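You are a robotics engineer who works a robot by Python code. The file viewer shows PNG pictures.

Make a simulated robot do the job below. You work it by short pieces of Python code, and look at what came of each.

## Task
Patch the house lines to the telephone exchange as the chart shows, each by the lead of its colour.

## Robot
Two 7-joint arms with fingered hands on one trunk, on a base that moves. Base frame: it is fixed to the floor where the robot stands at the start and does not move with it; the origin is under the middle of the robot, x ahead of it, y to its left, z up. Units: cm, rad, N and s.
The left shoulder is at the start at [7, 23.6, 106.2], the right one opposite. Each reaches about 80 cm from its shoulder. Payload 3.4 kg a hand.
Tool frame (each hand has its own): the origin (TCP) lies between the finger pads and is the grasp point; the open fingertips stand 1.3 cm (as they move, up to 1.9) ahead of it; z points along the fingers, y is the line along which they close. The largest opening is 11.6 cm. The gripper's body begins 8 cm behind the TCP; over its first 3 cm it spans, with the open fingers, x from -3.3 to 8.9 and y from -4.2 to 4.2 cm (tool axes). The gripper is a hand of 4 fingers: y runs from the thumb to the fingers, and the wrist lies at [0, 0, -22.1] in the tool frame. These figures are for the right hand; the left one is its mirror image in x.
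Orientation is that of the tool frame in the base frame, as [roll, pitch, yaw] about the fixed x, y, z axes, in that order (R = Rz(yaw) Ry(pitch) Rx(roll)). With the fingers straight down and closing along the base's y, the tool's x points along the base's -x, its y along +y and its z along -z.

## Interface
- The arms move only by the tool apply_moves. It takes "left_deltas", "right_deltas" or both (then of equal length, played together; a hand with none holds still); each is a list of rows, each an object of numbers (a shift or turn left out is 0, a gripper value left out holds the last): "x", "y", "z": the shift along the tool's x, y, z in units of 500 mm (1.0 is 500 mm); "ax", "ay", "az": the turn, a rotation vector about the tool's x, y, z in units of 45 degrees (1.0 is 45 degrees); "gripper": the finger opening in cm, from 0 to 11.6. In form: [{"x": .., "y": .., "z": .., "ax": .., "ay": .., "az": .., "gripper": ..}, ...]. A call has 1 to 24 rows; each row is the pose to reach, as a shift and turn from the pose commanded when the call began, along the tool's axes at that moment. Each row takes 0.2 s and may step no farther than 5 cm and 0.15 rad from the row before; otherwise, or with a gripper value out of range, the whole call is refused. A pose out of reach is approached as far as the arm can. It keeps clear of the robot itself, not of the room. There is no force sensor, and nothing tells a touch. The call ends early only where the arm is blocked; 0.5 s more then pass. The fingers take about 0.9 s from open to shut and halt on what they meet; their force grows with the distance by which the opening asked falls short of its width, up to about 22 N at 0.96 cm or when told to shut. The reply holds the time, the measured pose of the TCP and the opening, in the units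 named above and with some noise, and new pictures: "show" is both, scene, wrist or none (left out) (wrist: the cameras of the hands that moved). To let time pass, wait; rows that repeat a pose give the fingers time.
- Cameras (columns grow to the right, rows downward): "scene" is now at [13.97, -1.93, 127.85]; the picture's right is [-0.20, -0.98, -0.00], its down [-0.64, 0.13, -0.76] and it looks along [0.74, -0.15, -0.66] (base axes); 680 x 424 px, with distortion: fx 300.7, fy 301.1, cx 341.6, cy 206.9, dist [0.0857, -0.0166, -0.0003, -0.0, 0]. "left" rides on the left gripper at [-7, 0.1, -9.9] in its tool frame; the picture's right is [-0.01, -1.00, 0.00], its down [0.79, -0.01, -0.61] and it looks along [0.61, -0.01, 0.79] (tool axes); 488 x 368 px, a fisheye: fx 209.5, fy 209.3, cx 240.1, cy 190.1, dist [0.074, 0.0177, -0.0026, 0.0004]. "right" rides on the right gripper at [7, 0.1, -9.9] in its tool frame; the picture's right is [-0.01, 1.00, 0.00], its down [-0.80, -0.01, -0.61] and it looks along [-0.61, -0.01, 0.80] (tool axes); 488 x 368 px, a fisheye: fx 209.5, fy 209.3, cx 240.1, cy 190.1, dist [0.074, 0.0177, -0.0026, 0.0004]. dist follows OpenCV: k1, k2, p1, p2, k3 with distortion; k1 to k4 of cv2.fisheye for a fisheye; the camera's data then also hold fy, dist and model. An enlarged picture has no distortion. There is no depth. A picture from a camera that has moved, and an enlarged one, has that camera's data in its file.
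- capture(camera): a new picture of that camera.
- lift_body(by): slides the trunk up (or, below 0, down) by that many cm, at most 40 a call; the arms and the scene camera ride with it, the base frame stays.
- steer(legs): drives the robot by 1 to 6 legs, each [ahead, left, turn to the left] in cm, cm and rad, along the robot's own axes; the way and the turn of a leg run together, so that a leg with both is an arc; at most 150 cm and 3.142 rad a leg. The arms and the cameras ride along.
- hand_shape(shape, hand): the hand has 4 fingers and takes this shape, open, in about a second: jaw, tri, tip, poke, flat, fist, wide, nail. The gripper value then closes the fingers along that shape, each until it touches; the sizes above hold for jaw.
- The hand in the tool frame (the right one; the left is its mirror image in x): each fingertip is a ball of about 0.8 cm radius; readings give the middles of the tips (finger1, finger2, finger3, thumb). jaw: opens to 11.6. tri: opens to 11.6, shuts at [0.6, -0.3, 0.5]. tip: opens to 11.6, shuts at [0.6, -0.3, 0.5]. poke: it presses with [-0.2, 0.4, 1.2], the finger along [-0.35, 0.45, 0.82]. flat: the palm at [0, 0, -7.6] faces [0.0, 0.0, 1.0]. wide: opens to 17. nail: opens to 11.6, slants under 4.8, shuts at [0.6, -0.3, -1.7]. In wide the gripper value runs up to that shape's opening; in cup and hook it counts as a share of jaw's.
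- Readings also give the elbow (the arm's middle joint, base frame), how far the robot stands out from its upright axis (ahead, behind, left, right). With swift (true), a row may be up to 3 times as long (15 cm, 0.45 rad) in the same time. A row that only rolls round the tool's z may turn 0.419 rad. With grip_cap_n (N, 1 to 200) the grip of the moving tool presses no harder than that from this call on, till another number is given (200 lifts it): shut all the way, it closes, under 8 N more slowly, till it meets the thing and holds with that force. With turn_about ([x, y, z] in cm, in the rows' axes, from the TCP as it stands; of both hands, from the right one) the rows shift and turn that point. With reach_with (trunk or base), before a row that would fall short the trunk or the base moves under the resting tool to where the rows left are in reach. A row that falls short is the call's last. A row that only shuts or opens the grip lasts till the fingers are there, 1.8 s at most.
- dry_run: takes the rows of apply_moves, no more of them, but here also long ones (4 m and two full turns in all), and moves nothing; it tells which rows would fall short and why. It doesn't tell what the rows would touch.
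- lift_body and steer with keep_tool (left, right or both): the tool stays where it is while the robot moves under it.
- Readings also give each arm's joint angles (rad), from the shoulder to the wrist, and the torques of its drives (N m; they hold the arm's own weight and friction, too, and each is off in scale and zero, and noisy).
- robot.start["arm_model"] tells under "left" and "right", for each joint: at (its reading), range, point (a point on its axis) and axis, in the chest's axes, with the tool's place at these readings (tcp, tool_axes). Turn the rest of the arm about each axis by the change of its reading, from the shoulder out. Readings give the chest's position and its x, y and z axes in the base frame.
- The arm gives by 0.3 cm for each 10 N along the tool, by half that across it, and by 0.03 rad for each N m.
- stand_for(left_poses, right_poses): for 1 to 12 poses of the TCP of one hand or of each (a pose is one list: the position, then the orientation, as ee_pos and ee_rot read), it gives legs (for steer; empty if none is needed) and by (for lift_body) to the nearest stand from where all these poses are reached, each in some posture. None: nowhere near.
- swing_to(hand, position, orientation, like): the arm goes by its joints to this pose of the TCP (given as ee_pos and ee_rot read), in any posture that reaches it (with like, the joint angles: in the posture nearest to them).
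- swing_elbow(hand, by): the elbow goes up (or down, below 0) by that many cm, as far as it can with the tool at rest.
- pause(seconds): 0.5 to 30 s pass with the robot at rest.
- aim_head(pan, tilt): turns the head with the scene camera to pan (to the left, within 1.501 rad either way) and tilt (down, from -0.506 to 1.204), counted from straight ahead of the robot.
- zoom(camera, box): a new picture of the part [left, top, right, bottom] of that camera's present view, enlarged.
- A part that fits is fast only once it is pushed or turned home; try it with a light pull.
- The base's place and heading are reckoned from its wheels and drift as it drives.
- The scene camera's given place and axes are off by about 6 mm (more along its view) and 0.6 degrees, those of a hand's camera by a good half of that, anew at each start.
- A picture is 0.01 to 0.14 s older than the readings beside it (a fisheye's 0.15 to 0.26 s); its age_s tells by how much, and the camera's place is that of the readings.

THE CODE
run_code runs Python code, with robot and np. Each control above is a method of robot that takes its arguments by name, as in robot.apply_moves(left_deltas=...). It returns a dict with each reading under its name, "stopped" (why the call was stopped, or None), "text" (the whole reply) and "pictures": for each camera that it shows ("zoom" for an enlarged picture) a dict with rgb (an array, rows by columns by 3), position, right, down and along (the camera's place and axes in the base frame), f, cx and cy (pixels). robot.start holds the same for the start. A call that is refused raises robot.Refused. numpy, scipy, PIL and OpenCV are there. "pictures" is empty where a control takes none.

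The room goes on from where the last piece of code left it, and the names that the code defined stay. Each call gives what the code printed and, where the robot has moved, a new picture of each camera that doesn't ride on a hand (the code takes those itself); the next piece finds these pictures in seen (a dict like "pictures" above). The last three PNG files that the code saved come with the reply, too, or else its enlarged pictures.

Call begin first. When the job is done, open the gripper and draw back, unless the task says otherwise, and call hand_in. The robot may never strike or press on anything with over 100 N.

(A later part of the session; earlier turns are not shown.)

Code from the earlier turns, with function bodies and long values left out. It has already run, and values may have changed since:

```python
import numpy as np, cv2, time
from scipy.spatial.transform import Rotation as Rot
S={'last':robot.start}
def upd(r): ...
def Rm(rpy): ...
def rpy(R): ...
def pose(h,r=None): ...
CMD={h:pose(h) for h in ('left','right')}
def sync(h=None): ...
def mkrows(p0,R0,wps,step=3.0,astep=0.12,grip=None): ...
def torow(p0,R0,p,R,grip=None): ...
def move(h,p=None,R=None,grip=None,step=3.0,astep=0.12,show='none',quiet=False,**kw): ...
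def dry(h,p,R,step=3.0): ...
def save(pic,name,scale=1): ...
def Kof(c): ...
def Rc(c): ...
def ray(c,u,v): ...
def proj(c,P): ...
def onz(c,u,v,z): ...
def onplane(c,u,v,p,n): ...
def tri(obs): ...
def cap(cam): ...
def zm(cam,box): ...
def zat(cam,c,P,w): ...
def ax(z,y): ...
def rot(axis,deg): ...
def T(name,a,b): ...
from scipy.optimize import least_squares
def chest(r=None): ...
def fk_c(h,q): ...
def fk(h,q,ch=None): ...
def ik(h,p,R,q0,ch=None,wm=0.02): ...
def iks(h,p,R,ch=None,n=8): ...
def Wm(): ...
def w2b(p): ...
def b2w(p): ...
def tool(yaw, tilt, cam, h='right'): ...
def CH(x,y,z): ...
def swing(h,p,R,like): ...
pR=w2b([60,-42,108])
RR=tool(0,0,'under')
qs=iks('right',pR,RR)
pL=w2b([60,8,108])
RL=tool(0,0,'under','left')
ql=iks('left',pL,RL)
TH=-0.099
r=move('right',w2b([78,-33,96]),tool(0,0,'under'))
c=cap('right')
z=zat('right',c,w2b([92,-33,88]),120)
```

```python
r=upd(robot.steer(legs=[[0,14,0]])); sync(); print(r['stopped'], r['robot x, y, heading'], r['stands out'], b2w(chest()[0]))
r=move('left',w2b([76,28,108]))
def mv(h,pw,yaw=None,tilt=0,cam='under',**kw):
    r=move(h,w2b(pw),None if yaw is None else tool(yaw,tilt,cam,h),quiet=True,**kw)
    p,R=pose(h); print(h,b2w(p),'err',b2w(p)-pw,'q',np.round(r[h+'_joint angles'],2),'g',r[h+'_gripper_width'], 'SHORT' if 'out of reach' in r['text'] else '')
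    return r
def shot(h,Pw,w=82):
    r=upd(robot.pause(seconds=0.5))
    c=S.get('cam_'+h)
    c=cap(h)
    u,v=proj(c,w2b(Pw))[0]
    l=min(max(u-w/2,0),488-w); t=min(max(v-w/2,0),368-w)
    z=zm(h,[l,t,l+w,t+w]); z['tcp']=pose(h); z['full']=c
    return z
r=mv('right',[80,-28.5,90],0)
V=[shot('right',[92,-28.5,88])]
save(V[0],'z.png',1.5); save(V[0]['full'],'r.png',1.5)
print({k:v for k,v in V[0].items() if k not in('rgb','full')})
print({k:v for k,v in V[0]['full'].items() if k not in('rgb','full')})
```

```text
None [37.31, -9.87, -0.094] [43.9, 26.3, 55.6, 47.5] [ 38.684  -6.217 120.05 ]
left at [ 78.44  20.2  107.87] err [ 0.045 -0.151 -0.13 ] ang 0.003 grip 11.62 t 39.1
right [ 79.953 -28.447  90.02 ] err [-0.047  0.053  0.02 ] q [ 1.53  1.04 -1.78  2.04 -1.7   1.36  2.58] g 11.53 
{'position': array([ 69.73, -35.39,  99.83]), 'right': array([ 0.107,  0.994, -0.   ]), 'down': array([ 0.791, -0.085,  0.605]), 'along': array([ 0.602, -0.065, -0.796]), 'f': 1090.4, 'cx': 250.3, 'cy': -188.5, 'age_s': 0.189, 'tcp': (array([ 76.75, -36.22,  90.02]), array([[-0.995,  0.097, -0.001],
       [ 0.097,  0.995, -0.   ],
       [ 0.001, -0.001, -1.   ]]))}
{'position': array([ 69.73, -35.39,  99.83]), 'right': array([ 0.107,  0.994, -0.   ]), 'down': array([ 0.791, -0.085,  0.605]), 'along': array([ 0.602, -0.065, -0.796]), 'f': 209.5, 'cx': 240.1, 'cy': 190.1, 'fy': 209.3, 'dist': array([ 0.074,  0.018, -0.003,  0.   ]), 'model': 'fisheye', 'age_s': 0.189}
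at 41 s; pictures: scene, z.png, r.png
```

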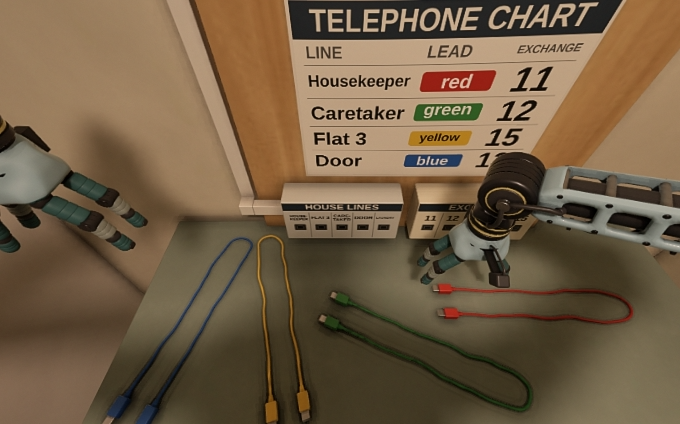

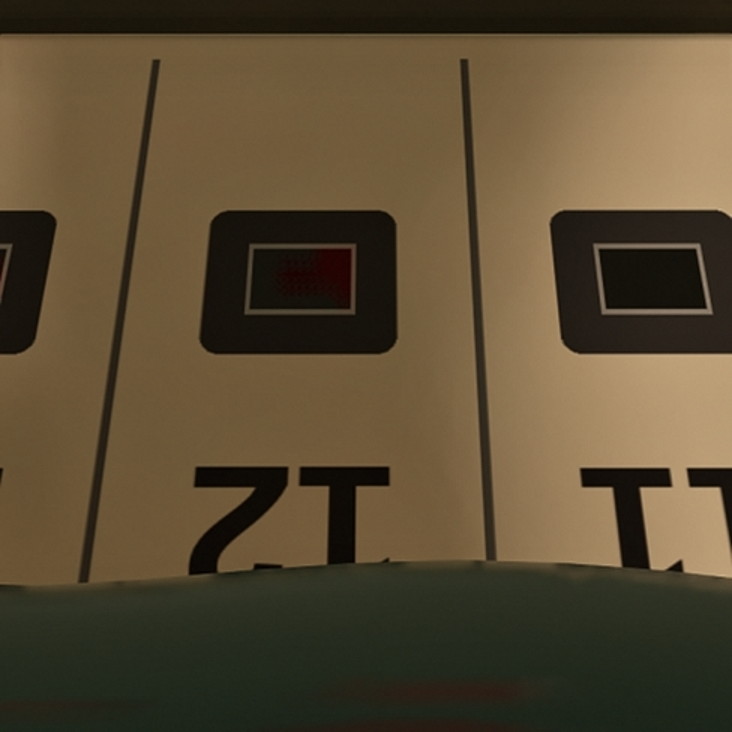

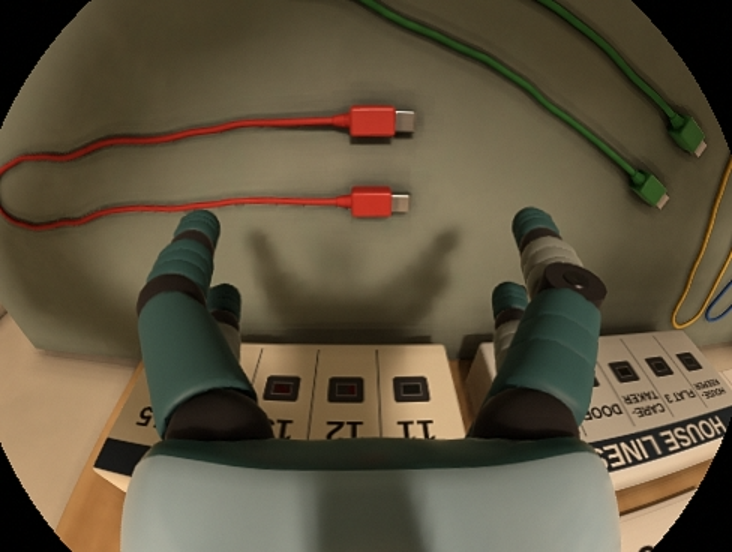

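```python
src3=r'''
from scipy import ndimage as ndi
def rectify(c,O,U,Vv,hu,hv,res):
    us=np.arange(-hu,hu+1e-9,1/res); vs=np.arange(-hv,hv+1e-9,1/res)
    G=O[None,None]+us[None,:,None]*U+vs[:,None,None]*Vv
    px=proj(c,G.reshape(-1,3)).reshape(len(vs),len(us),2).astype(np.float32)
    return cv2.remap(np.asarray(c['rgb'],np.uint8),px[...,0],px[...,1],cv2.INTER_CUBIC),us,vs
def peak(prof,xs,lo,hi):
    m=(xs>=lo)&(xs<=hi); i=np.where(m)[0][np.argmax(prof[m])]
    w=slice(max(i-10,0),i+11); p=prof[w]; th=(p.max()+max(p[:10].min(),p[-10:].min()))/2; q=np.clip(p-th,0,None)
    return float((q*xs[w]).sum()/q.sum())
def findsock(c,Pw,span=2.4):
    O=w2b(Pw); U=w2b([0,-1,0]); Vv=np.array([0,0,-1.])
    im,us,vs=rectify(c,O,U,Vv,span,span,100)
    g=im.astype(float).mean(2); gs=ndi.gaussian_filter(g,2)
    th=0.55*np.percentile(gs,70)
    m=ndi.binary_fill_holes(ndi.binary_opening((gs<th)&(gs>1),iterations=3)); m=ndi.binary_opening(m,iterations=12)
    lab,n=ndi.label(m); best=None
    for k in range(1,n+1):
        yy,xx=np.where(lab==k); 
        if len(yy)<25000: continue
        d=np.hypot(us[xx].mean(),vs[yy].mean())
        if best is None or d<best[0]: best=(d,us[xx].mean(),vs[yy].mean())
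    _,u0,v0=best; O=O+U*u0+Vv*v0
    im,us,vs=rectify(c,O,U,Vv,1.6,1.6,100); g=im[...,1].astype(float)
    pu=g[np.abs(vs)<0.3].mean(0); pv=g[:,np.abs(us)<0.5].mean(1)
    l=peak(pu,us,-1.0,-0.5);r_=peak(pu,us,0.5,1.0);t=peak(pv,vs,-0.75,-0.3);b=peak(pv,vs,0.3,0.75)
    C=O+U*(l+r_)/2+Vv*(t+b)/2
    return dict(C=C,uv=proj(c,C)[0],w=r_-l,h=b-t,im=im,cor=proj(c,[O+U*a+Vv*bb for a,bb in((l,t),(r_,t),(r_,b),(l,b))]))
'''
open('h3.py','w').write(src3); exec(src3)
f=findsock(V[0],[92,-28.5,88]); print(b2w(f['C']),f['w'],f['h'])
P12=[92,-28.5,88]
for pw,yaw,tilt in [([86,-28.5,91],0,0),([84,-28.5,97],0,0),([80,-34,92],0,0),([80,-22,92],0,0),([84,-35,92],35,0),([84,-24,93],-15,0),([80,-28.5,91],0,25),([85,-38,92],60,10)]:
    mv('right',pw,yaw,tilt); V.append(shot('right',P12))
ims=[]
for v in V:
    try:
        f=findsock(v,P12); v['f12']=f; print(b2w(f['C']),round(f['w'],3),round(f['h'],3)); ims.append(f['im'])
    except Exception as e: print('fail',e); ims.append(np.zeros((321,321,3),np.uint8))
save(np.vstack([np.hstack(ims[i:i+3]) for i in (0,3,6)]),'z.png')
```

```text
[ 92.    -29.478  87.012] 1.3876927401305634 0.9941071639264893
right [ 85.868 -28.402  91.06 ] err [-0.132  0.098  0.06 ] q [ 1.58  0.91 -1.79  1.78 -1.61  1.36  2.45] g 11.53 
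right [ 84.068 -28.49   96.95 ] err [ 0.068  0.01  -0.05 ] q [ 1.68  0.98 -1.72  1.9  -1.54  1.49  2.49] g 11.53 
right [ 79.973 -33.912  92.09 ] err [-0.027  0.088  0.09 ] q [ 1.59  1.21 -1.78  2.04 -1.65  1.4   2.42] g 11.53 
right [ 79.855 -21.794  92.02 ] err [-0.145  0.206  0.02 ] q [ 1.55  0.85 -1.75  2.02 -1.67  1.4   2.75] g 11.53 
right [ 83.97  -34.891  92.04 ] err [-0.03   0.109  0.04 ] q [ 1.54  1.12 -1.73  1.86 -1.63  1.39  1.7 ] g 11.53 
right [ 83.968 -23.948  93.13 ] err [-0.032  0.052  0.13 ] q [ 1.56  0.84 -1.72  1.86 -1.62  1.42  2.86] g 11.53 
right [ 80.014 -28.35   90.87 ] err [ 0.014  0.15  -0.13 ] q [ 1.49  1.24 -1.87  2.39 -2.31  1.2   2.89] g 11.53 
right [ 84.63  -38.001  91.89 ] err [-0.37  -0.001 -0.11 ] q [ 1.58  1.28 -1.79  1.84 -1.54  1.2   1.08] g 11.52 
[ 92.    -29.478  87.012] 1.388 0.994
[ 92.    -29.384  86.998] 1.385 0.993
[ 92.    -29.523  86.843] 1.386 0.997
[ 92.    -29.314  86.92 ] 1.387 0.997
[ 92.    -29.722  87.859] 1.13 0.71
[ 92.    -29.151  86.79 ] 1.405 1.016
[ 92.    -29.611  86.937] 1.394 0.997
[ 92.    -29.547  87.238] 1.375 0.987
[ 92.    -28.914  86.624] 1.419 1.028
at 58 s; pictures: scene, z.png
```

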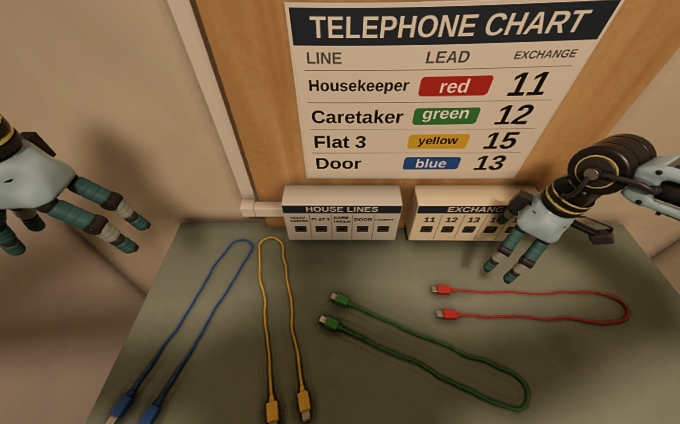

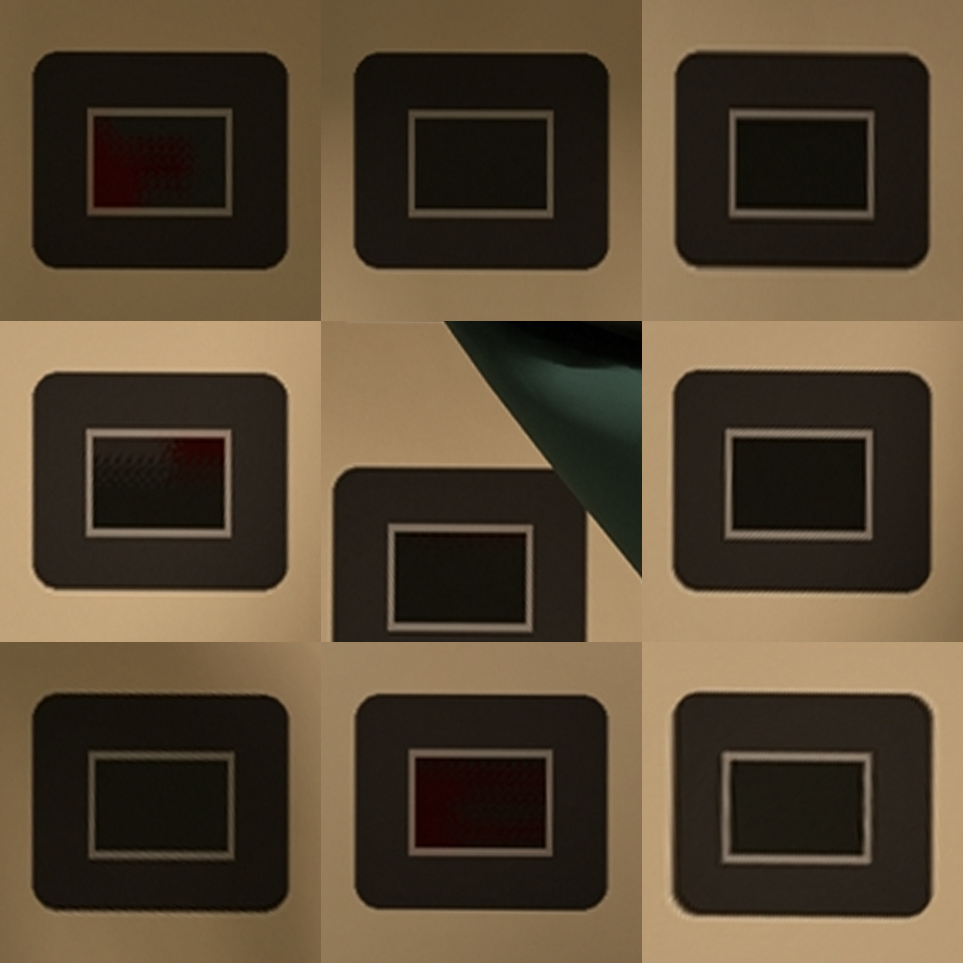

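```python
src4=r'''
CAL={'left':np.zeros(6),'right':np.zeros(6),'scene':np.zeros(6)}
def corr(c,x):
    d=dict(c); R=Rc(c); 
    u,_,vt=np.linalg.svd(R); R=u@vt
    d['position']=np.array(c['position'])+R@x[:3]; R2=R@Rot.from_rotvec(x[3:6]).as_matrix()
    d['right'],d['down'],d['along']=R2.T; return d
def sockfix(c,Pw):
    # robust: template match of the light frame, then refine
    O=w2b(Pw); U=w2b([0,-1,0]); Vv=np.array([0,0,-1.])
    im,us,vs=rectify(c,O,U,Vv,3.0,3.0,50); g=im[...,1].astype(np.float32); g=np.log(g+10)
    t=np.full((121,141),np.log(120),np.float32); t[7:114,7:134]=np.log(35); t[34:87,34:107]=np.log(110); t[37:84,37:104]=np.log(30)
    m=cv2.matchTemplate(g,cv2.GaussianBlur(t,(0,0),1),cv2.TM_CCOEFF_NORMED); _,sc,_,loc=cv2.minMaxLoc(m)
    O=O+U*us[loc[0]+70]+Vv*vs[loc[1]+60]
    im,us,vs=rectify(c,O,U,Vv,1.6,1.6,100); g=im[...,1].astype(float)
    pu=g[np.abs(vs)<0.3].mean(0); pv=g[:,np.abs(us)<0.5].mean(1)
    l=peak(pu,us,-0.85,-0.55);r_=peak(pu,us,0.55,0.85);t=peak(pv,vs,-0.65,-0.35);b=peak(pv,vs,0.35,0.65)
    C=O+U*(l+r_)/2+Vv*(t+b)/2
    return dict(C=C,uv=proj(c,C)[0],w=r_-l,h=b-t,im=im,sc=sc)
'''
open('h4.py','w').write(src4); exec(src4)
for v in V:
    v['f12']=sockfix(v,[92,-29.4,87]); f=v['f12']; print(b2w(f['C']),round(f['w'],3),round(f['h'],3),round(f['sc'],2))
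def bund(views,key,P0,x0=np.zeros(6),pri=1.0):
    def res(x):
        o=[]
        for v in views:
            c=corr(v,x[:6]); oo,d=ray(c,*v[key]['uv']); e=(x[6:9]-oo); e=e-d*(e@d); o+=list(e/0.04)
        return np.r_[o,x[:3]/0.3*pri,x[3:6]/0.006*pri]
    s=least_squares(res,np.r_[x0,P0]); J=s.jac; cov=np.linalg.inv(J.T@J)
    print('cal',s.x[:3],np.degrees(s.x[3:6]),'P',b2w(s.x[6:9]),'sd',np.sqrt(np.diag(cov))); print((s.fun[:-6].reshape(-1,3)*0.04))
    return s.x
x=bund(V,'f12',w2b([92,-29.4,87]))
print(tri([(v,*v['f12']['uv']) for v in V[:5]]))
```

```text
[ 92.    -29.478  87.012] 1.388 0.995 0.94
[ 92.    -29.384  86.998] 1.385 0.994 0.94
[ 92.    -29.523  86.844] 1.386 0.997 0.95
[ 92.    -29.313  86.92 ] 1.387 0.998 0.93
[ 92.   -29.52  87.01] 1.384 0.992 0.91
[ 92.    -29.151  86.791] 1.404 1.017 0.89
[ 92.    -29.611  86.937] 1.395 0.997 0.94
[ 92.    -29.547  87.238] 1.374 0.987 0.92
[ 92.    -28.914  86.624] 1.419 1.028 0.85
cal [-0.321  0.093 -0.248] [-0.285  0.257  0.236] P [ 91.711 -29.683  87.549] sd [0.111 0.138 0.127 0.005 0.004 0.003 0.039 0.059 0.17 ]
[[ 0.01   0.032  0.007]
 [-0.037 -0.073 -0.023]
 [-0.007  0.032 -0.009]
 [ 0.017 -0.059  0.013]
 [-0.002 -0.034  0.019]
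 [-0.011 -0.039 -0.033]
 [ 0.034  0.019  0.02 ]
 [-0.01   0.078 -0.051]
 [ 0.007  0.045  0.057]]
(array([ 88.385, -38.349,  87.192]), [0.04, 0.08, 0.08, 0.07, 0.02])
at 58 s; pictures: none, as the robot has not moved
```

```python
CAL['right']=x[:6].copy()
A=[]
for i in range(6):
    r=upd(robot.pause(seconds=0.5)); c=cap('right'); A.append(np.r_[r['right_ee_pos'],r['right_ee_rot'],c['position'],c['along']])
print(np.array(A))
r=mv('right',[76,-34,88],90)
c=corr(cap('right'),CAL['right']); save(c,'r.png',1.5)
def shot(h,Pw,w=82):
    r=upd(robot.pause(seconds=0.5))
    c=cap(h)
    u,v=proj(corr(c,CAL[h]),w2b(Pw))[0]
    l=min(max(u-w/2,0),488-w); t=min(max(v-w/2,0),368-w)
    z0=zm(h,[l,t,l+w,t+w]); z=corr(z0,CAL[h]); z['raw']=z0; z['tcp']=pose(h); z['full']=corr(c,CAL[h])
    return z
PV=[shot('right',[75.7,-27.5,81])]
save(PV[0],'z.png',2)
```

```text
[[ 80.42  -46.18   92.      3.136   0.176  -2.198  75.26  -53.2   100.5     0.433   0.595  -0.677]
 [ 80.3   -46.06   92.1     3.134   0.175  -2.196  75.25  -53.15  100.55    0.43    0.597  -0.678]
 [ 80.23  -45.95   91.95    3.132   0.173  -2.196  75.17  -53.09  100.51    0.429   0.598  -0.677]
 [ 80.32  -46.12   92.07    3.13    0.176  -2.195  75.12  -53.06  100.52    0.428   0.599  -0.677]
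 [ 80.32  -46.11   92.05    3.128   0.176  -2.195  75.13  -53.11  100.54    0.425   0.6    -0.678]
 [ 80.31  -46.1    92.03    3.127   0.176  -2.195  75.13  -53.1   100.53    0.424   0.601  -0.678]]
right [ 76.022 -33.792  87.88 ] err [ 0.022  0.208 -0.12 ] q [ 1.52  1.28 -1.9   2.15 -1.8   1.26  0.92] g 11.48
at 64 s; pictures: scene, r.png, z.png
```

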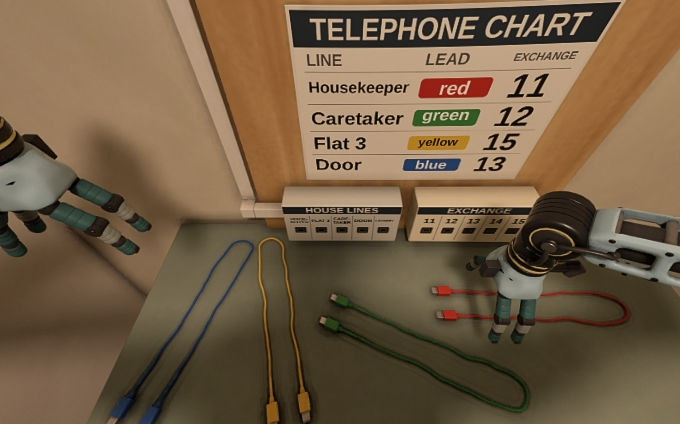

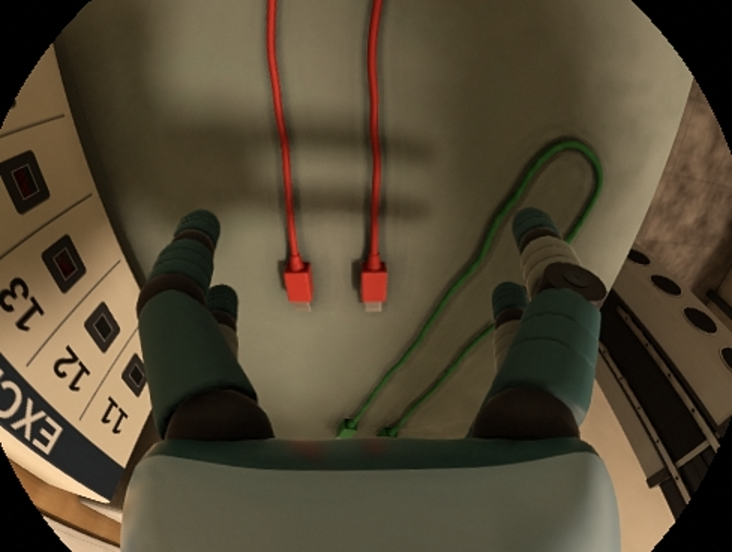

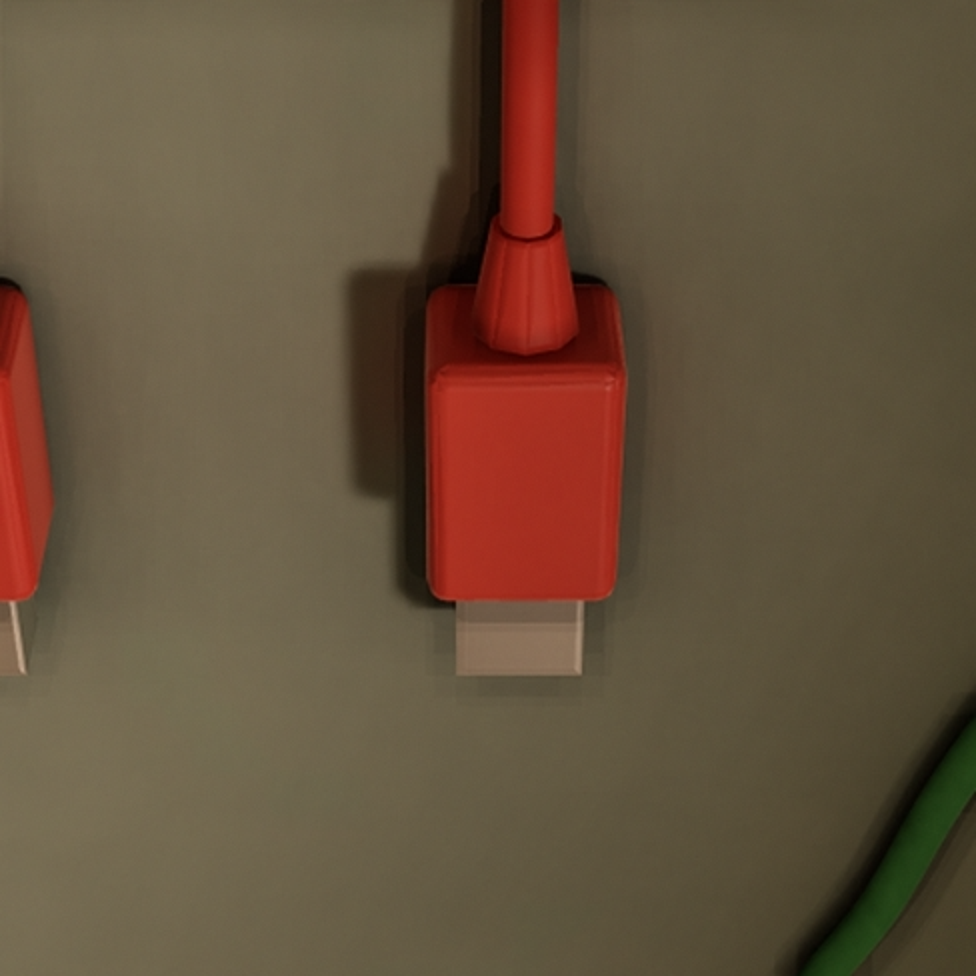

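```python
r=mv('right',[79,-27.5,87],0,0,grip=8)
PV.append(shot('right',[75.7,-27.5,81]))
r=mv('right',[72,-27.5,86],0,35)
PV.append(shot('right',[75.7,-27.5,81]))
save(PV[1],'z1.png',2);save(PV[2],'z2.png',2)
```

```text
right [ 78.867 -27.53   87.03 ] err [-0.133 -0.03   0.03 ] q [ 1.41  1.01 -1.78  2.02 -1.8   1.3   2.62] g 8.0 
right [ 73.416 -27.388  86.09 ] err [1.416 0.112 0.09 ] q [ 0.85  1.28 -1.57  2.51 -2.75  1.25  3.02] g 8.0 SHORT
at 70 s; pictures: scene, z1.png, z2.png
```

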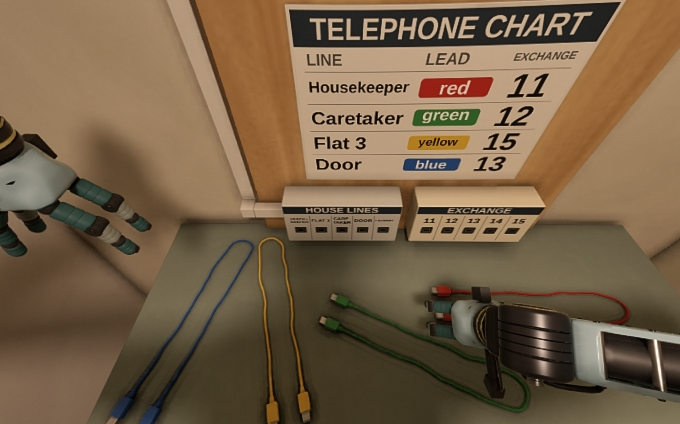

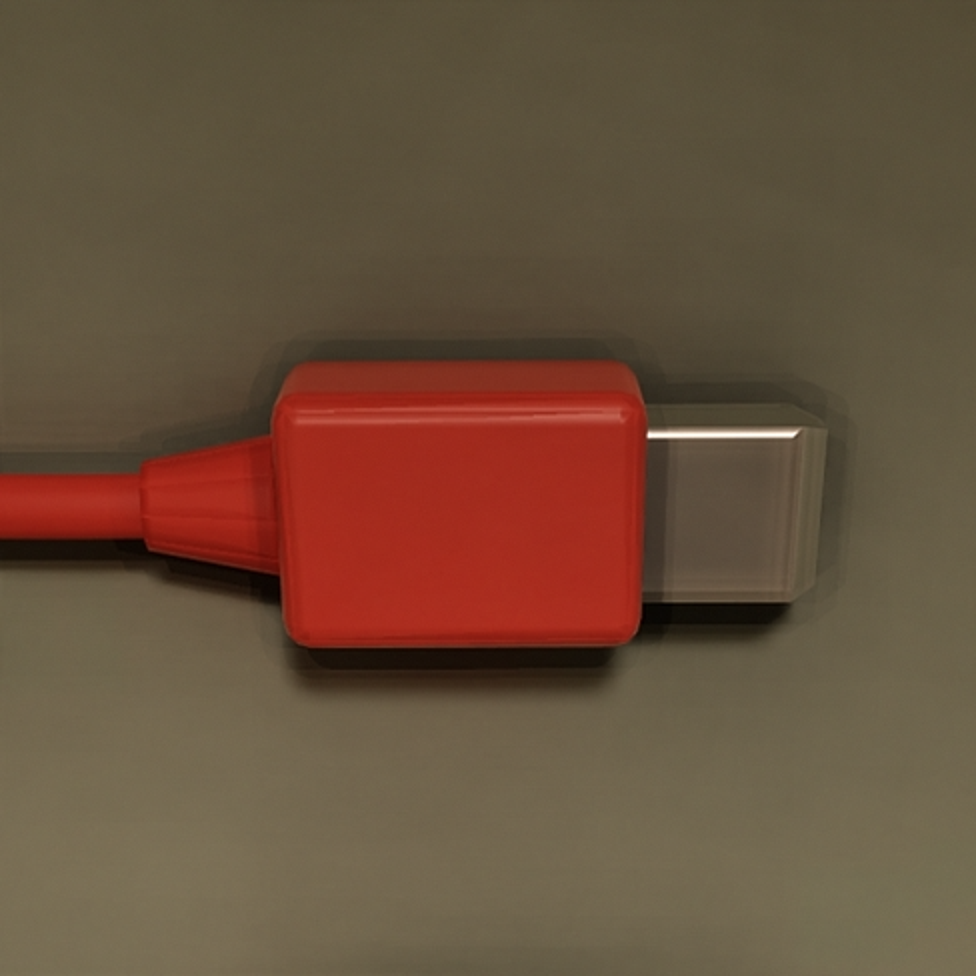

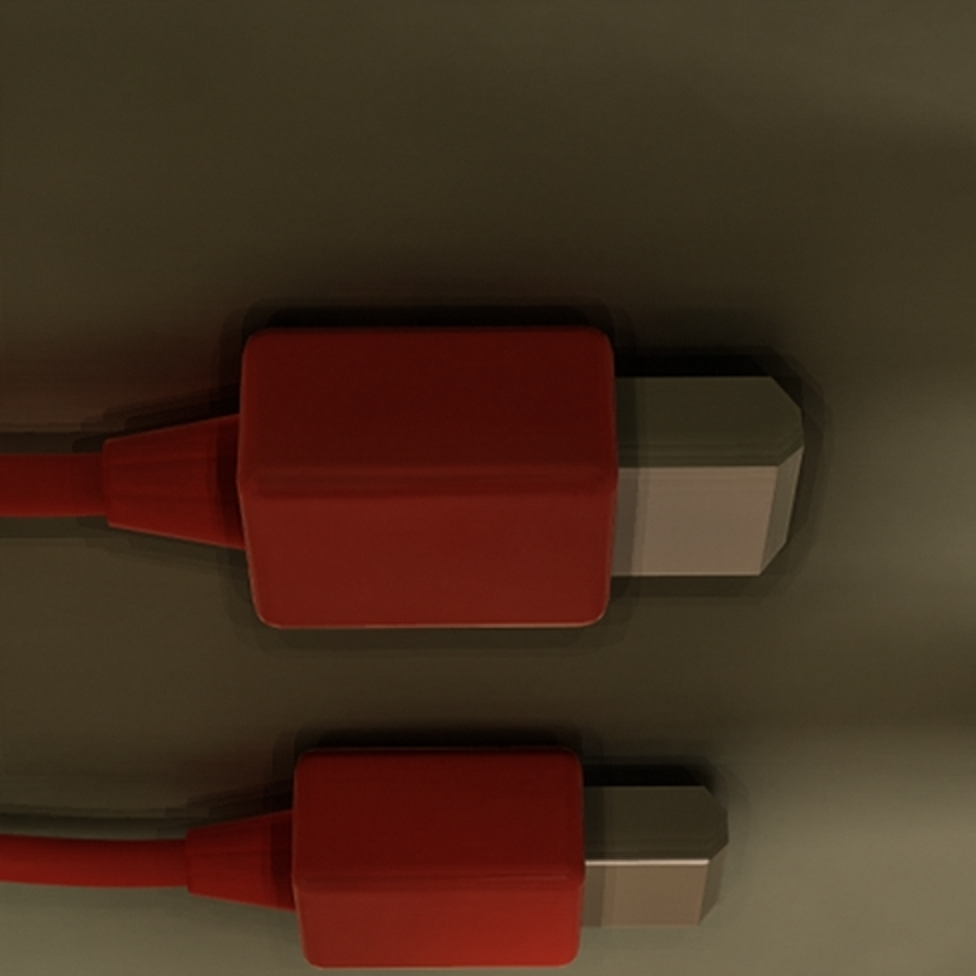

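```python
sync('right'); r=mv('right',[78,-30,92],45,0)
src5=r'''
from scipy.spatial import ConvexHull
DIM=dict(L=2.8,W=1.9,H=1.6,r=0.2,nl=1.4,nw=1.3,nh=0.9,ch=0.2)
_d=np.array([[np.cos(a)*np.cos(b),np.sin(a)*np.cos(b),np.sin(b)] for a in np.linspace(0,np.pi/2,5) for b in np.linspace(0,np.pi/2,5)])
def bodypts(D=None):
    D=D or DIM; hs=np.array([D['L'],D['W'],D['H']])/2-D['r']
    return np.vstack([(hs+_d*D['r'])*s for s in [np.array([a,b,c]) for a in(1,-1) for b in (1,-1) for c in (1,-1)]])
def nosering(x,w,h): return np.array([[x,w/2,h/2],[x,-w/2,h/2],[x,-w/2,-h/2],[x,w/2,-h/2]])
def nosepts(D=None):
    D=D or DIM; f=D['L']/2
    return np.vstack([nosering(f,D['nw'],D['nh']),nosering(f+D['nl']-D['ch'],D['nw'],D['nh']),nosering(f+D['nl'],D['nw']-2*D['ch'],D['nh']-2*D['ch'])])
def cscore(rgb,col):
    a=np.asarray(rgb,float)+3; r,g,b=a[...,0],a[...,1],a[...,2]; s=r+g+b
    if col=='red': return (r-g)/s-0.2
    if col=='green': return (g-np.maximum(r,b*1.5))/s-0.07
    if col=='blue': return (b-np.maximum(r,g))/s-0.02
    if col=='yellow': return np.minimum((r-b)/s-0.33,(g-b)/s-0.15)
def cmask(c,col): 
    return ndi.binary_opening(ndi.gaussian_filter(cscore(c['rgb'],col),0.8)>0,iterations=1)
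def contour(c,col):
    m=ndi.binary_fill_holes(cmask(c,col)); big=cv2.resize(m.astype(np.float32),None,fx=3,fy=3,interpolation=cv2.INTER_LINEAR)>0.5
    cs,_=cv2.findContours(big.astype(np.uint8),cv2.RETR_EXTERNAL,cv2.CHAIN_APPROX_NONE)
    p=np.vstack([k[:,0] for k in cs if len(k)>150]).astype(float); p=(p[::6]+0.5)/3-0.5
    H,W=m.shape; return p[(p[:,0]>2)&(p[:,1]>2)&(p[:,0]<W-3)&(p[:,1]<H-3)]
def sd(poly,pts):
    eq=ConvexHull(poly).equations; return (pts@eq[:,:2].T+eq[:,2]).max(1)
def drawplug(c,p,R,scale=2,D=None,im=None):
    if im is None: im=cv2.resize(np.asarray(c['rgb'],np.uint8),None,fx=scale,fy=scale,interpolation=cv2.INTER_CUBIC)
    f=lambda P:(((proj(c,P@R.T+p)+0.5)*scale-0.5)*16).astype(np.int32)
    q=f(bodypts(D)); cv2.polylines(im,[q[ConvexHull(q).vertices]],True,(255,255,255),1,cv2.LINE_AA,4)
    n=f(nosepts(D))
    for k in (1,2): cv2.polylines(im,[n[4*k:4*k+4]],True,(0,255,255),1,cv2.LINE_AA,4)
    for k in range(4): cv2.polylines(im,[n[[k,k+4,k+8]]],False,(0,255,255),1,cv2.LINE_AA,4)
    return im
'''
open('h5.py','w').write(src5); exec(src5)
h2=lambda u,v:((u+0.5)/2-0.5,(v+0.5)/2-0.5)
NA=[h2(582,675),h2(797,438),h2(777,465)]; NB=[h2(456,675),h2(789,601),h2(759,574)]
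a,e=tri([(PV[i],*NA[i]) for i in range(3)]); b,e2=tri([(PV[i],*NB[i]) for i in range(3)]); print(b2w(a),e,b2w(b),e2,np.linalg.norm(a-b))
CT=[contour(v,'red') for v in PV]
def unp(x):
    D=dict(DIM,L=x[6],W=x[7],H=x[8],r=x[9],nl=x[10],nw=x[11],nh=x[12],ch=x[13])
    return x[:3],Rot.from_euler('xyz',x[3:6]).as_matrix(),D
p0=(a+b)/2+w2b([0,-2.6,-0.45])
x=np.r_[p0,0,0,TH+np.pi/2,2.8,1.9,1.6,0.2,1.4,1.3,0.9,0.2,np.zeros(6)]
for thr in (25,10,5,3):
    p,R,D=unp(x); sel=[ct[np.abs(sd(proj(v,bodypts(D)@R.T+p)+x[14+2*i:16+2*i],ct))<thr] for i,(v,ct) in enumerate(zip(PV,CT))]
    def res(x):
        p,R,D=unp(x); o=[]
        for i,v in enumerate(PV):
            off=x[14+2*i:16+2*i]
            o+=list(sd(proj(v,bodypts(D)@R.T+p)+off,sel[i])*0.3)
            n=proj(v,nosepts(D)@R.T+p)+off; o+=list(n[4]-NA[i])+list(n[5]-NB[i])
            if i==2: o+=list(n[7]-h2(771,377))+list(n[8]-h2(804,447))+list(n[11]-h2(802,410))+list(n[9]-h2(787,541))
            o+=list(off/3)
        return np.array(o)
    x=least_squares(res,x,loss='soft_l1',f_scale=0.5).x
p,R,D=unp(x); print(b2w(p),np.degrees(x[3:6]),D,x[14:])
save(np.hstack([drawplug(v,p,R,1,D) for v in PV]),'z.png')
```

```text
right [ 78.056 -30.092  92.08 ] err [ 0.056 -0.092  0.08 ] q [ 1.19  1.15 -1.38  2.13 -1.79  1.52  1.76] g 7.99 
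[ 74.905 -25.492  81.262] [0.1, 0.14, 0.07] [ 76.046 -25.48   81.258] [0.07, 0.11, 0.07] 1.1407461486515866
[ 75.533 -28.039  80.763] [-0.869 -0.649 84.412] {'L': np.float64(2.977821571699287), 'W': np.float64(1.7374130172924003), 'H': np.float64(1.5303259904222546), 'r': np.float64(0.22398728603958473), 'nl': np.float64(1.2748261465034416), 'nw': np.float64(1.1682691177845401), 'nh': np.float64(0.8189290441834104), 'ch': np.float64(0.18417401586606016)} [ 6.863  0.259  6.929  1.305 -5.36  -0.066]
at 72 s; pictures: scene, z.png
```

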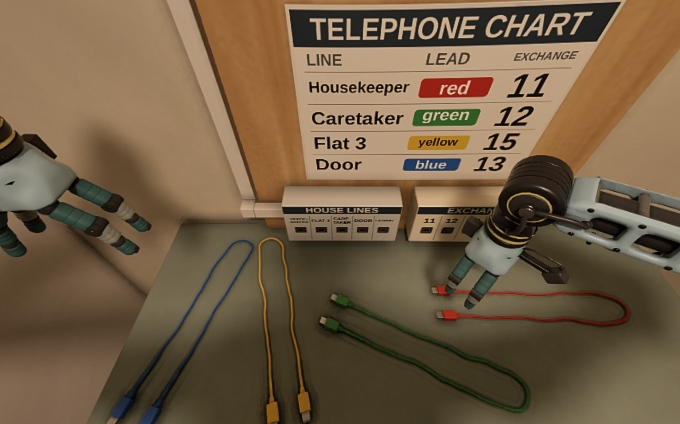

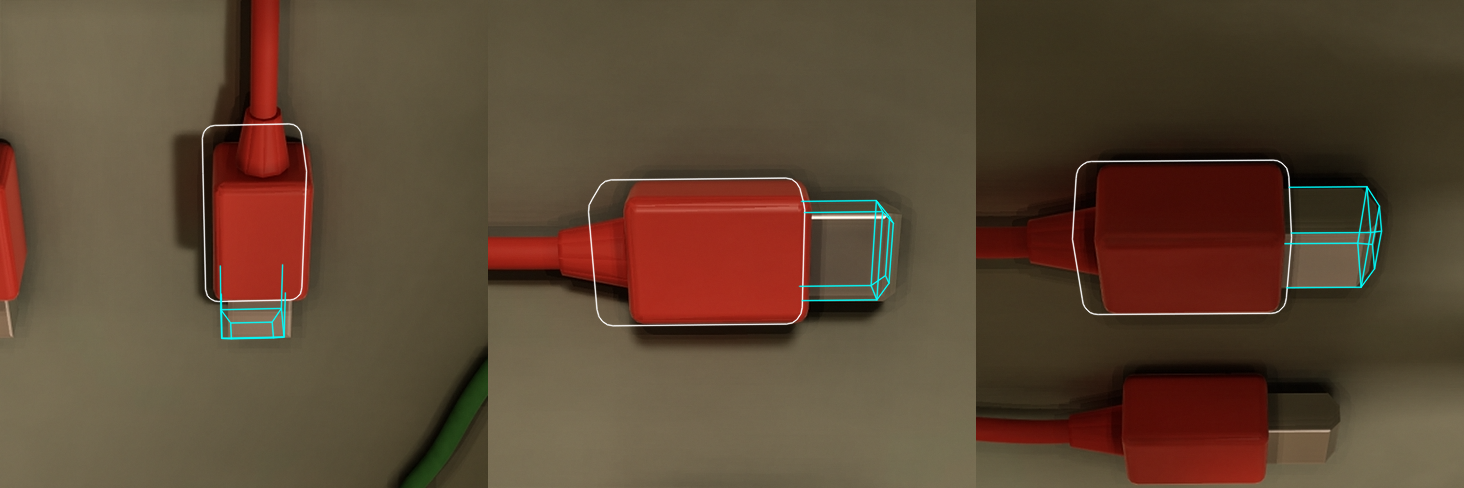

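```python
x[6]=2.55; x[:3]+=w2b([0,0.2,0])
for thr in (12,8,5,3):
    p,R,D=unp(x); sel=[ct[np.abs(sd(proj(v,bodypts(D)@R.T+p)+x[14+2*i:16+2*i],ct))<thr] for i,(v,ct) in enumerate(zip(PV,CT))]
    x=least_squares(res,x,loss='soft_l1',f_scale=0.5).x
p,R,D=unp(x); print(b2w(p),np.degrees(x[3:6]),{k:round(float(v),3) for k,v in D.items()},x[14:])
ims=[]
for i,v in enumerate(PV):
    vv=dict(v,cx=v['cx']+x[14+2*i],cy=v['cy']+x[15+2*i]); ims.append(drawplug(vv,p,R,1,D))
    v['pc']=proj(vv,p)[0]
save(np.hstack(ims),'z.png')
def res2(y):
    o=[]
    for v in V:
        c=corr(v,y[:6]); oo,d=ray(c,*v['f12']['uv']); e=(y[6:9]-oo); e=e-d*(e@d); o+=list(e/0.05)
    for v in PV:
        c=corr(v['raw'],y[:6]); oo,d=ray(c,*v['pc']); e=(y[9:12]-oo); e=e-d*(e@d); o+=list(e/0.05)
    return np.r_[o,y[:3]/0.3,y[3:6]/0.006]
s=least_squares(res2,np.r_[CAL['right'],w2b([91.7,-29.7,87.5]),p]); y=s.x
print(y[:3],np.degrees(y[3:6]),b2w(y[6:9]),b2w(y[9:12])); print(s.fun[:-6].reshape(-1,3)*0.05)
```

```text
[ 75.582 -27.927  80.71 ] [-0.696 -0.58  84.191] {'L': 2.629, 'W': 1.744, 'H': 1.549, 'r': 0.228, 'nl': 1.28, 'nw': 1.172, 'nh': 0.816, 'ch': 0.183} [10.034  4.182 11.806 -1.46  -0.697  0.533]
[-0.377  0.056 -0.246] [-0.223  0.267  0.085] [ 91.706 -29.728  87.483] [ 75.48  -27.917  80.735]
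[[ 0.009  0.022  0.008]
 [-0.033 -0.069 -0.019]
 [ 0.008  0.039  0.001]
 [ 0.03  -0.078  0.025]
 [-0.009 -0.031  0.009]
 [-0.019 -0.036 -0.039]
 [ 0.044  0.022  0.027]
 [-0.011  0.081 -0.052]
 [-0.019  0.052  0.04 ]
 [ 0.024  0.005  0.005]
 [-0.033 -0.089 -0.005]
 [ 0.009  0.083 -0.   ]]
at 72 s; pictures: z.png
```

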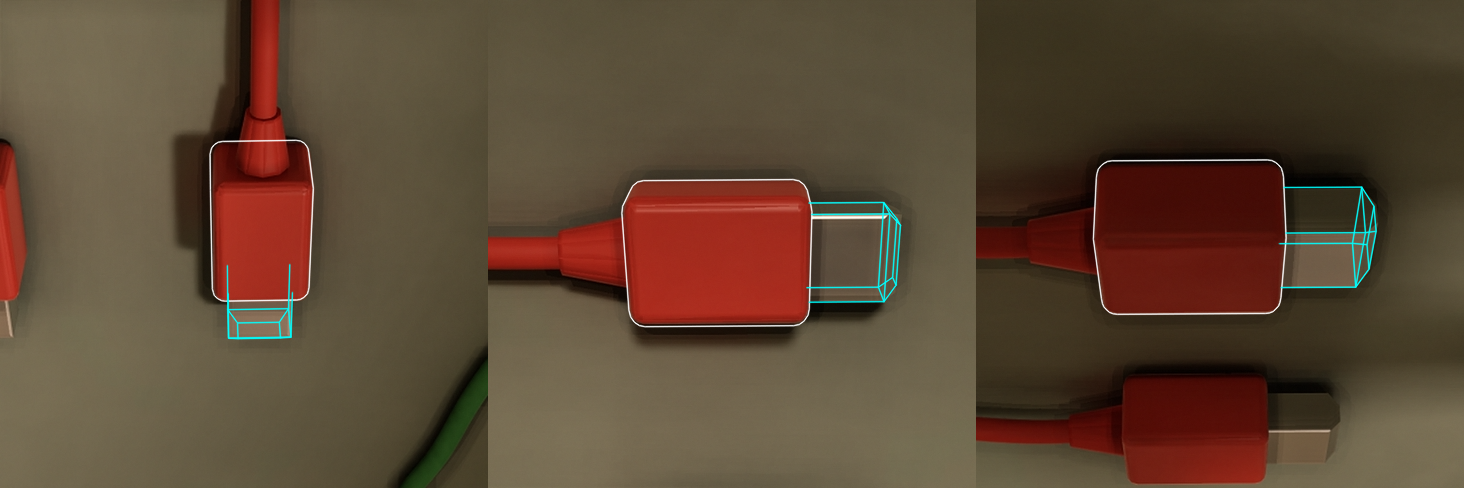

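```python
CAL['right']=y[:6].copy()
DIM.update(L=2.6,W=1.7,H=1.46,r=0.2,nl=1.3,nw=1.18,nh=0.8,ch=0.19)
for pw,yaw in [((87.9,3.5,88.2),0),((80,3.5,90),0),((66,3,92),45),((66,-10,92),70)]:
    print(pw,ik('right',w2b(pw),tool(yaw,0,'under'),S['last']['right_joint angles']))
SO={}
def survey(h,name,P0,poses):
    vs=[]
    for pw,yaw in poses:
        mv(h,pw,yaw); v=shot(h,P0); f=sockfix(v,P0); vs.append((v,f)); print('   ',b2w(f['C']),round(f['w'],3),round(f['h'],3),round(f['sc'],2))
    P,e=tri([(v,*f['uv']) for v,f in vs]); print(name,b2w(P),e); SO[name]=b2w(P); return vs
mv('right',[80,-10,95],10)
vs=survey('right','HK',[91.7,3.3,87.5],[([85,3,97],0),([85,3,89],0),([82,-3,89],20)])
save(vs[1][0],'z.png');save(vs[1][0]['full'],'r.png',1.5)
```

```text
(87.9, 3.5, 88.2) (array([ 1.368, -0.202, -1.655,  0.848, -1.692,  1.407,  2.641]), 0.0007599689567810204)
(80, 3.5, 90) (array([ 1.429, -0.043, -1.697,  1.344, -1.683,  1.421,  2.978]), 0.0007817192068964174)
(66, 3, 92) (array([ 1.557, -0.026, -1.776,  1.856, -1.643,  1.377,  2.678]), 0.0005915490966995196)
(66, -10, 92) (array([ 1.598,  0.456, -1.848,  2.284, -1.728,  1.354,  2.193]), 0.0006496623137275881)
right [80.181 -9.903 95.17 ] err [0.181 0.097 0.17 ] q [ 1.28  0.44 -1.38  1.82 -1.81  1.7   2.75] g 7.99 
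right [85.091  3.095 96.97 ] err [ 0.091  0.095 -0.03 ] q [ 1.38 -0.08 -1.37  1.17 -1.83  1.68  2.79] g 7.99 
    [91.7    2.811 87.811] 1.341 0.956 0.86
right [85.304  2.976 88.88 ] err [ 0.304 -0.024 -0.12 ] q [ 1.26 -0.09 -1.47  1.1  -1.91  1.54  2.76] g 7.99 
    [91.7    2.731 87.666] 1.344 0.963 0.87
right [82.123 -2.947 88.91 ] err [ 0.123  0.053 -0.09 ] q [ 1.25  0.18 -1.5   1.49 -1.89  1.56  2.54] g 7.99 
    [91.7    2.644 87.76 ] 1.346 0.968 0.88
HK [91.879  2.766 87.573] [0.05, 0.05, 0.05]
at 80 s; pictures: scene, z.png, r.png
```

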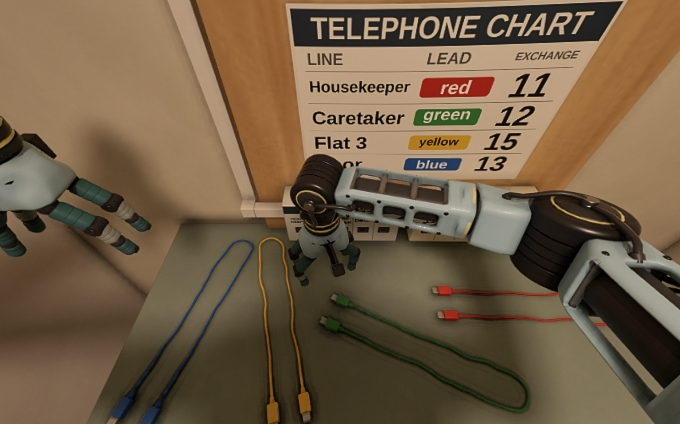

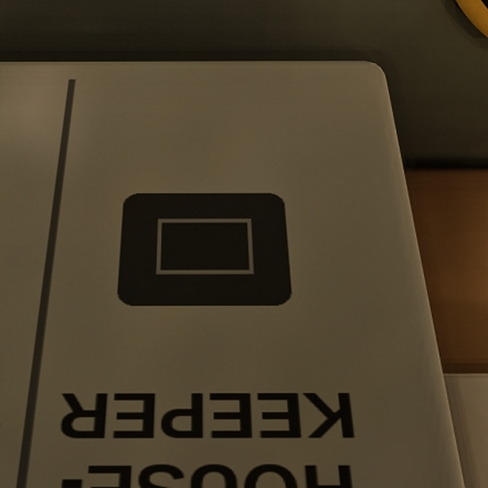

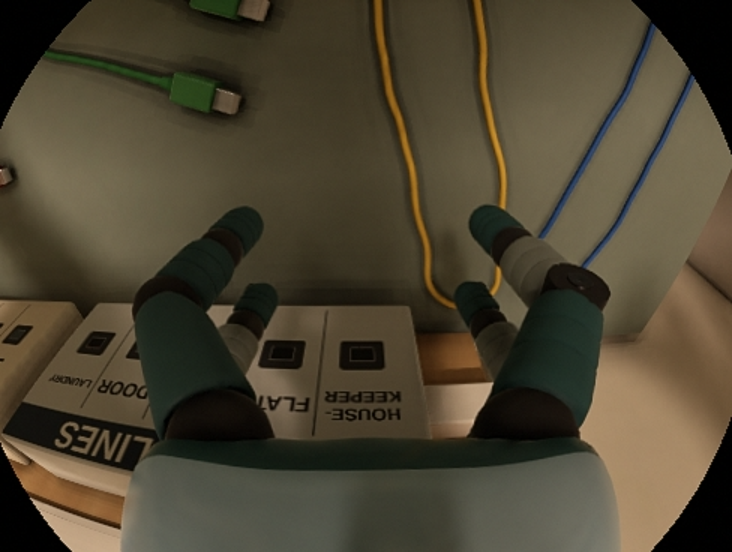

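```python
src6=r'''
def fitplug(views,col,p0,R0,sp=(1,1,0.1),sr=(0.02,0.02,0.3),thrs=(40,20,10,5,3),extra=None):
    CT=[contour(v,col) for v in views]; x=np.zeros(6); BP=bodypts()
    def un(x): return p0+R0@x[:3], R0@Rot.from_rotvec(x[3:]).as_matrix()
    for thr in thrs:
        p,R=un(x); sel=[]
        for v,ct in zip(views,CT):
            m=np.abs(sd(proj(v,BP@R.T+p),ct))<thr*v['f']/1000
            boot=np.array([[-DIM['L']/2+a,b*0.55,c*0.55] for a in (0,-3) for b in (1,-1) for c in (1,-1)])
            m&=sd(proj(v,boot@R.T+p),ct)>0
            sel.append(ct[m])
        def res(x):
            p,R=un(x); o=[sd(proj(v,BP@R.T+p),s_)*0.4 for v,s_ in zip(views,sel) if len(s_)]
            d=np.concatenate(o); k=max(thr/10,0.4); d=np.sign(d)*np.sqrt(2*k*k*np.log1p((d/k)**2)/2)
            ex=extra(p,R) if extra else []
            return np.r_[d,x[:3]/np.array(sp),x[3:]/np.array(sr),ex]
        x=least_squares(res,x,x_scale=[.1,.1,.1,.02,.02,.02]).x
    p,R=un(x); return p,R,sum(len(s_) for s_ in sel)
def Ryaw(deg): return Wm()@rot([0,0,1],deg)
def eul(R): return np.degrees(Rot.from_matrix(Wm().T@R).as_euler('xyz'))
def tablefit(h,col,pw,yaw,name='z.png',w=100):
    v=shot(h,pw,w); p,R,n=fitplug([v],col,w2b(pw),Ryaw(yaw))
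    print('plug',b2w(p),eul(R),n); save(drawplug(v,p,R,2),name); return b2w(p),eul(R)[2],v
def gpos(pw,yaw,z=81.42,back=2.35):
    d=np.array([np.cos(np.radians(yaw)),np.sin(np.radians(yaw)),0]); g=np.array(pw)-back*d; g[2]=z; return g
def fine(h,pw,yaw=None,tol=0.06,n=3,**kw):
    # move, then take out the residual offset seen in the readings
    pw=np.array(pw,float); R=CMD[h][1] if yaw is None else tool(yaw,0,'under',h); aim=pw.copy()
    for i in range(n):
        move(h,w2b(aim),R,quiet=True,**kw); e=b2w(avgpose(h)[0])-pw
        if np.linalg.norm(e)<tol or i==n-1: break
        aim=aim-e
    print(h,'at',pw+e,'err',e,'eul',eul(pose(h)[1]),'g',S['last'][h+'_gripper_width'])
def avgpose(h,n=3):
    ps=[];Rs=[]
    for i in range(n):
        upd(robot.pause(seconds=0.5)); p,R=pose(h); ps.append(p);Rs.append(R)
    return np.mean(ps,0),Rot.from_matrix(Rs).mean().as_matrix()
'''
open('h6.py','w').write(src6); exec(src6)
pw=np.array([75.5,-27.92,80.73]); yaw=90
mv('right',[78,-20,92],60,grip=3.3)
mv('right',gpos(pw,yaw,88),yaw)
fine('right',gpos(pw,yaw,84),yaw)
pw,yaw,v=tablefit('right','red',pw,yaw); save(v['full'],'r.png',1.5); print(S['last']['right_fingertips'])
```

```text
right [ 78.218 -19.987  92.08 ] err [0.218 0.013 0.08 ] q [ 1.29  0.83 -1.49  2.07 -1.8   1.55  1.77] g 3.19 
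right [ 75.713 -30.275  87.86 ] err [ 0.213 -0.005 -0.14 ] q [ 1.21  1.19 -1.55  2.18 -1.87  1.39  1.02] g 3.19 
right at [ 75.385 -30.174  84.03 ] err [-0.115  0.096  0.03 ] eul [-179.966   -0.172  -89.897] g 3.16
plug [ 75.64  -28.167  80.797] [ 0.084 -0.03  90.364] 176
[[1.92, 2.48, 0.5], [-1.89, 2.48, 0.48], [-1.94, -2.51, 0.51], [1.85, -2.37, 0.48]]
at 92 s; pictures: scene, z.png, r.png
```

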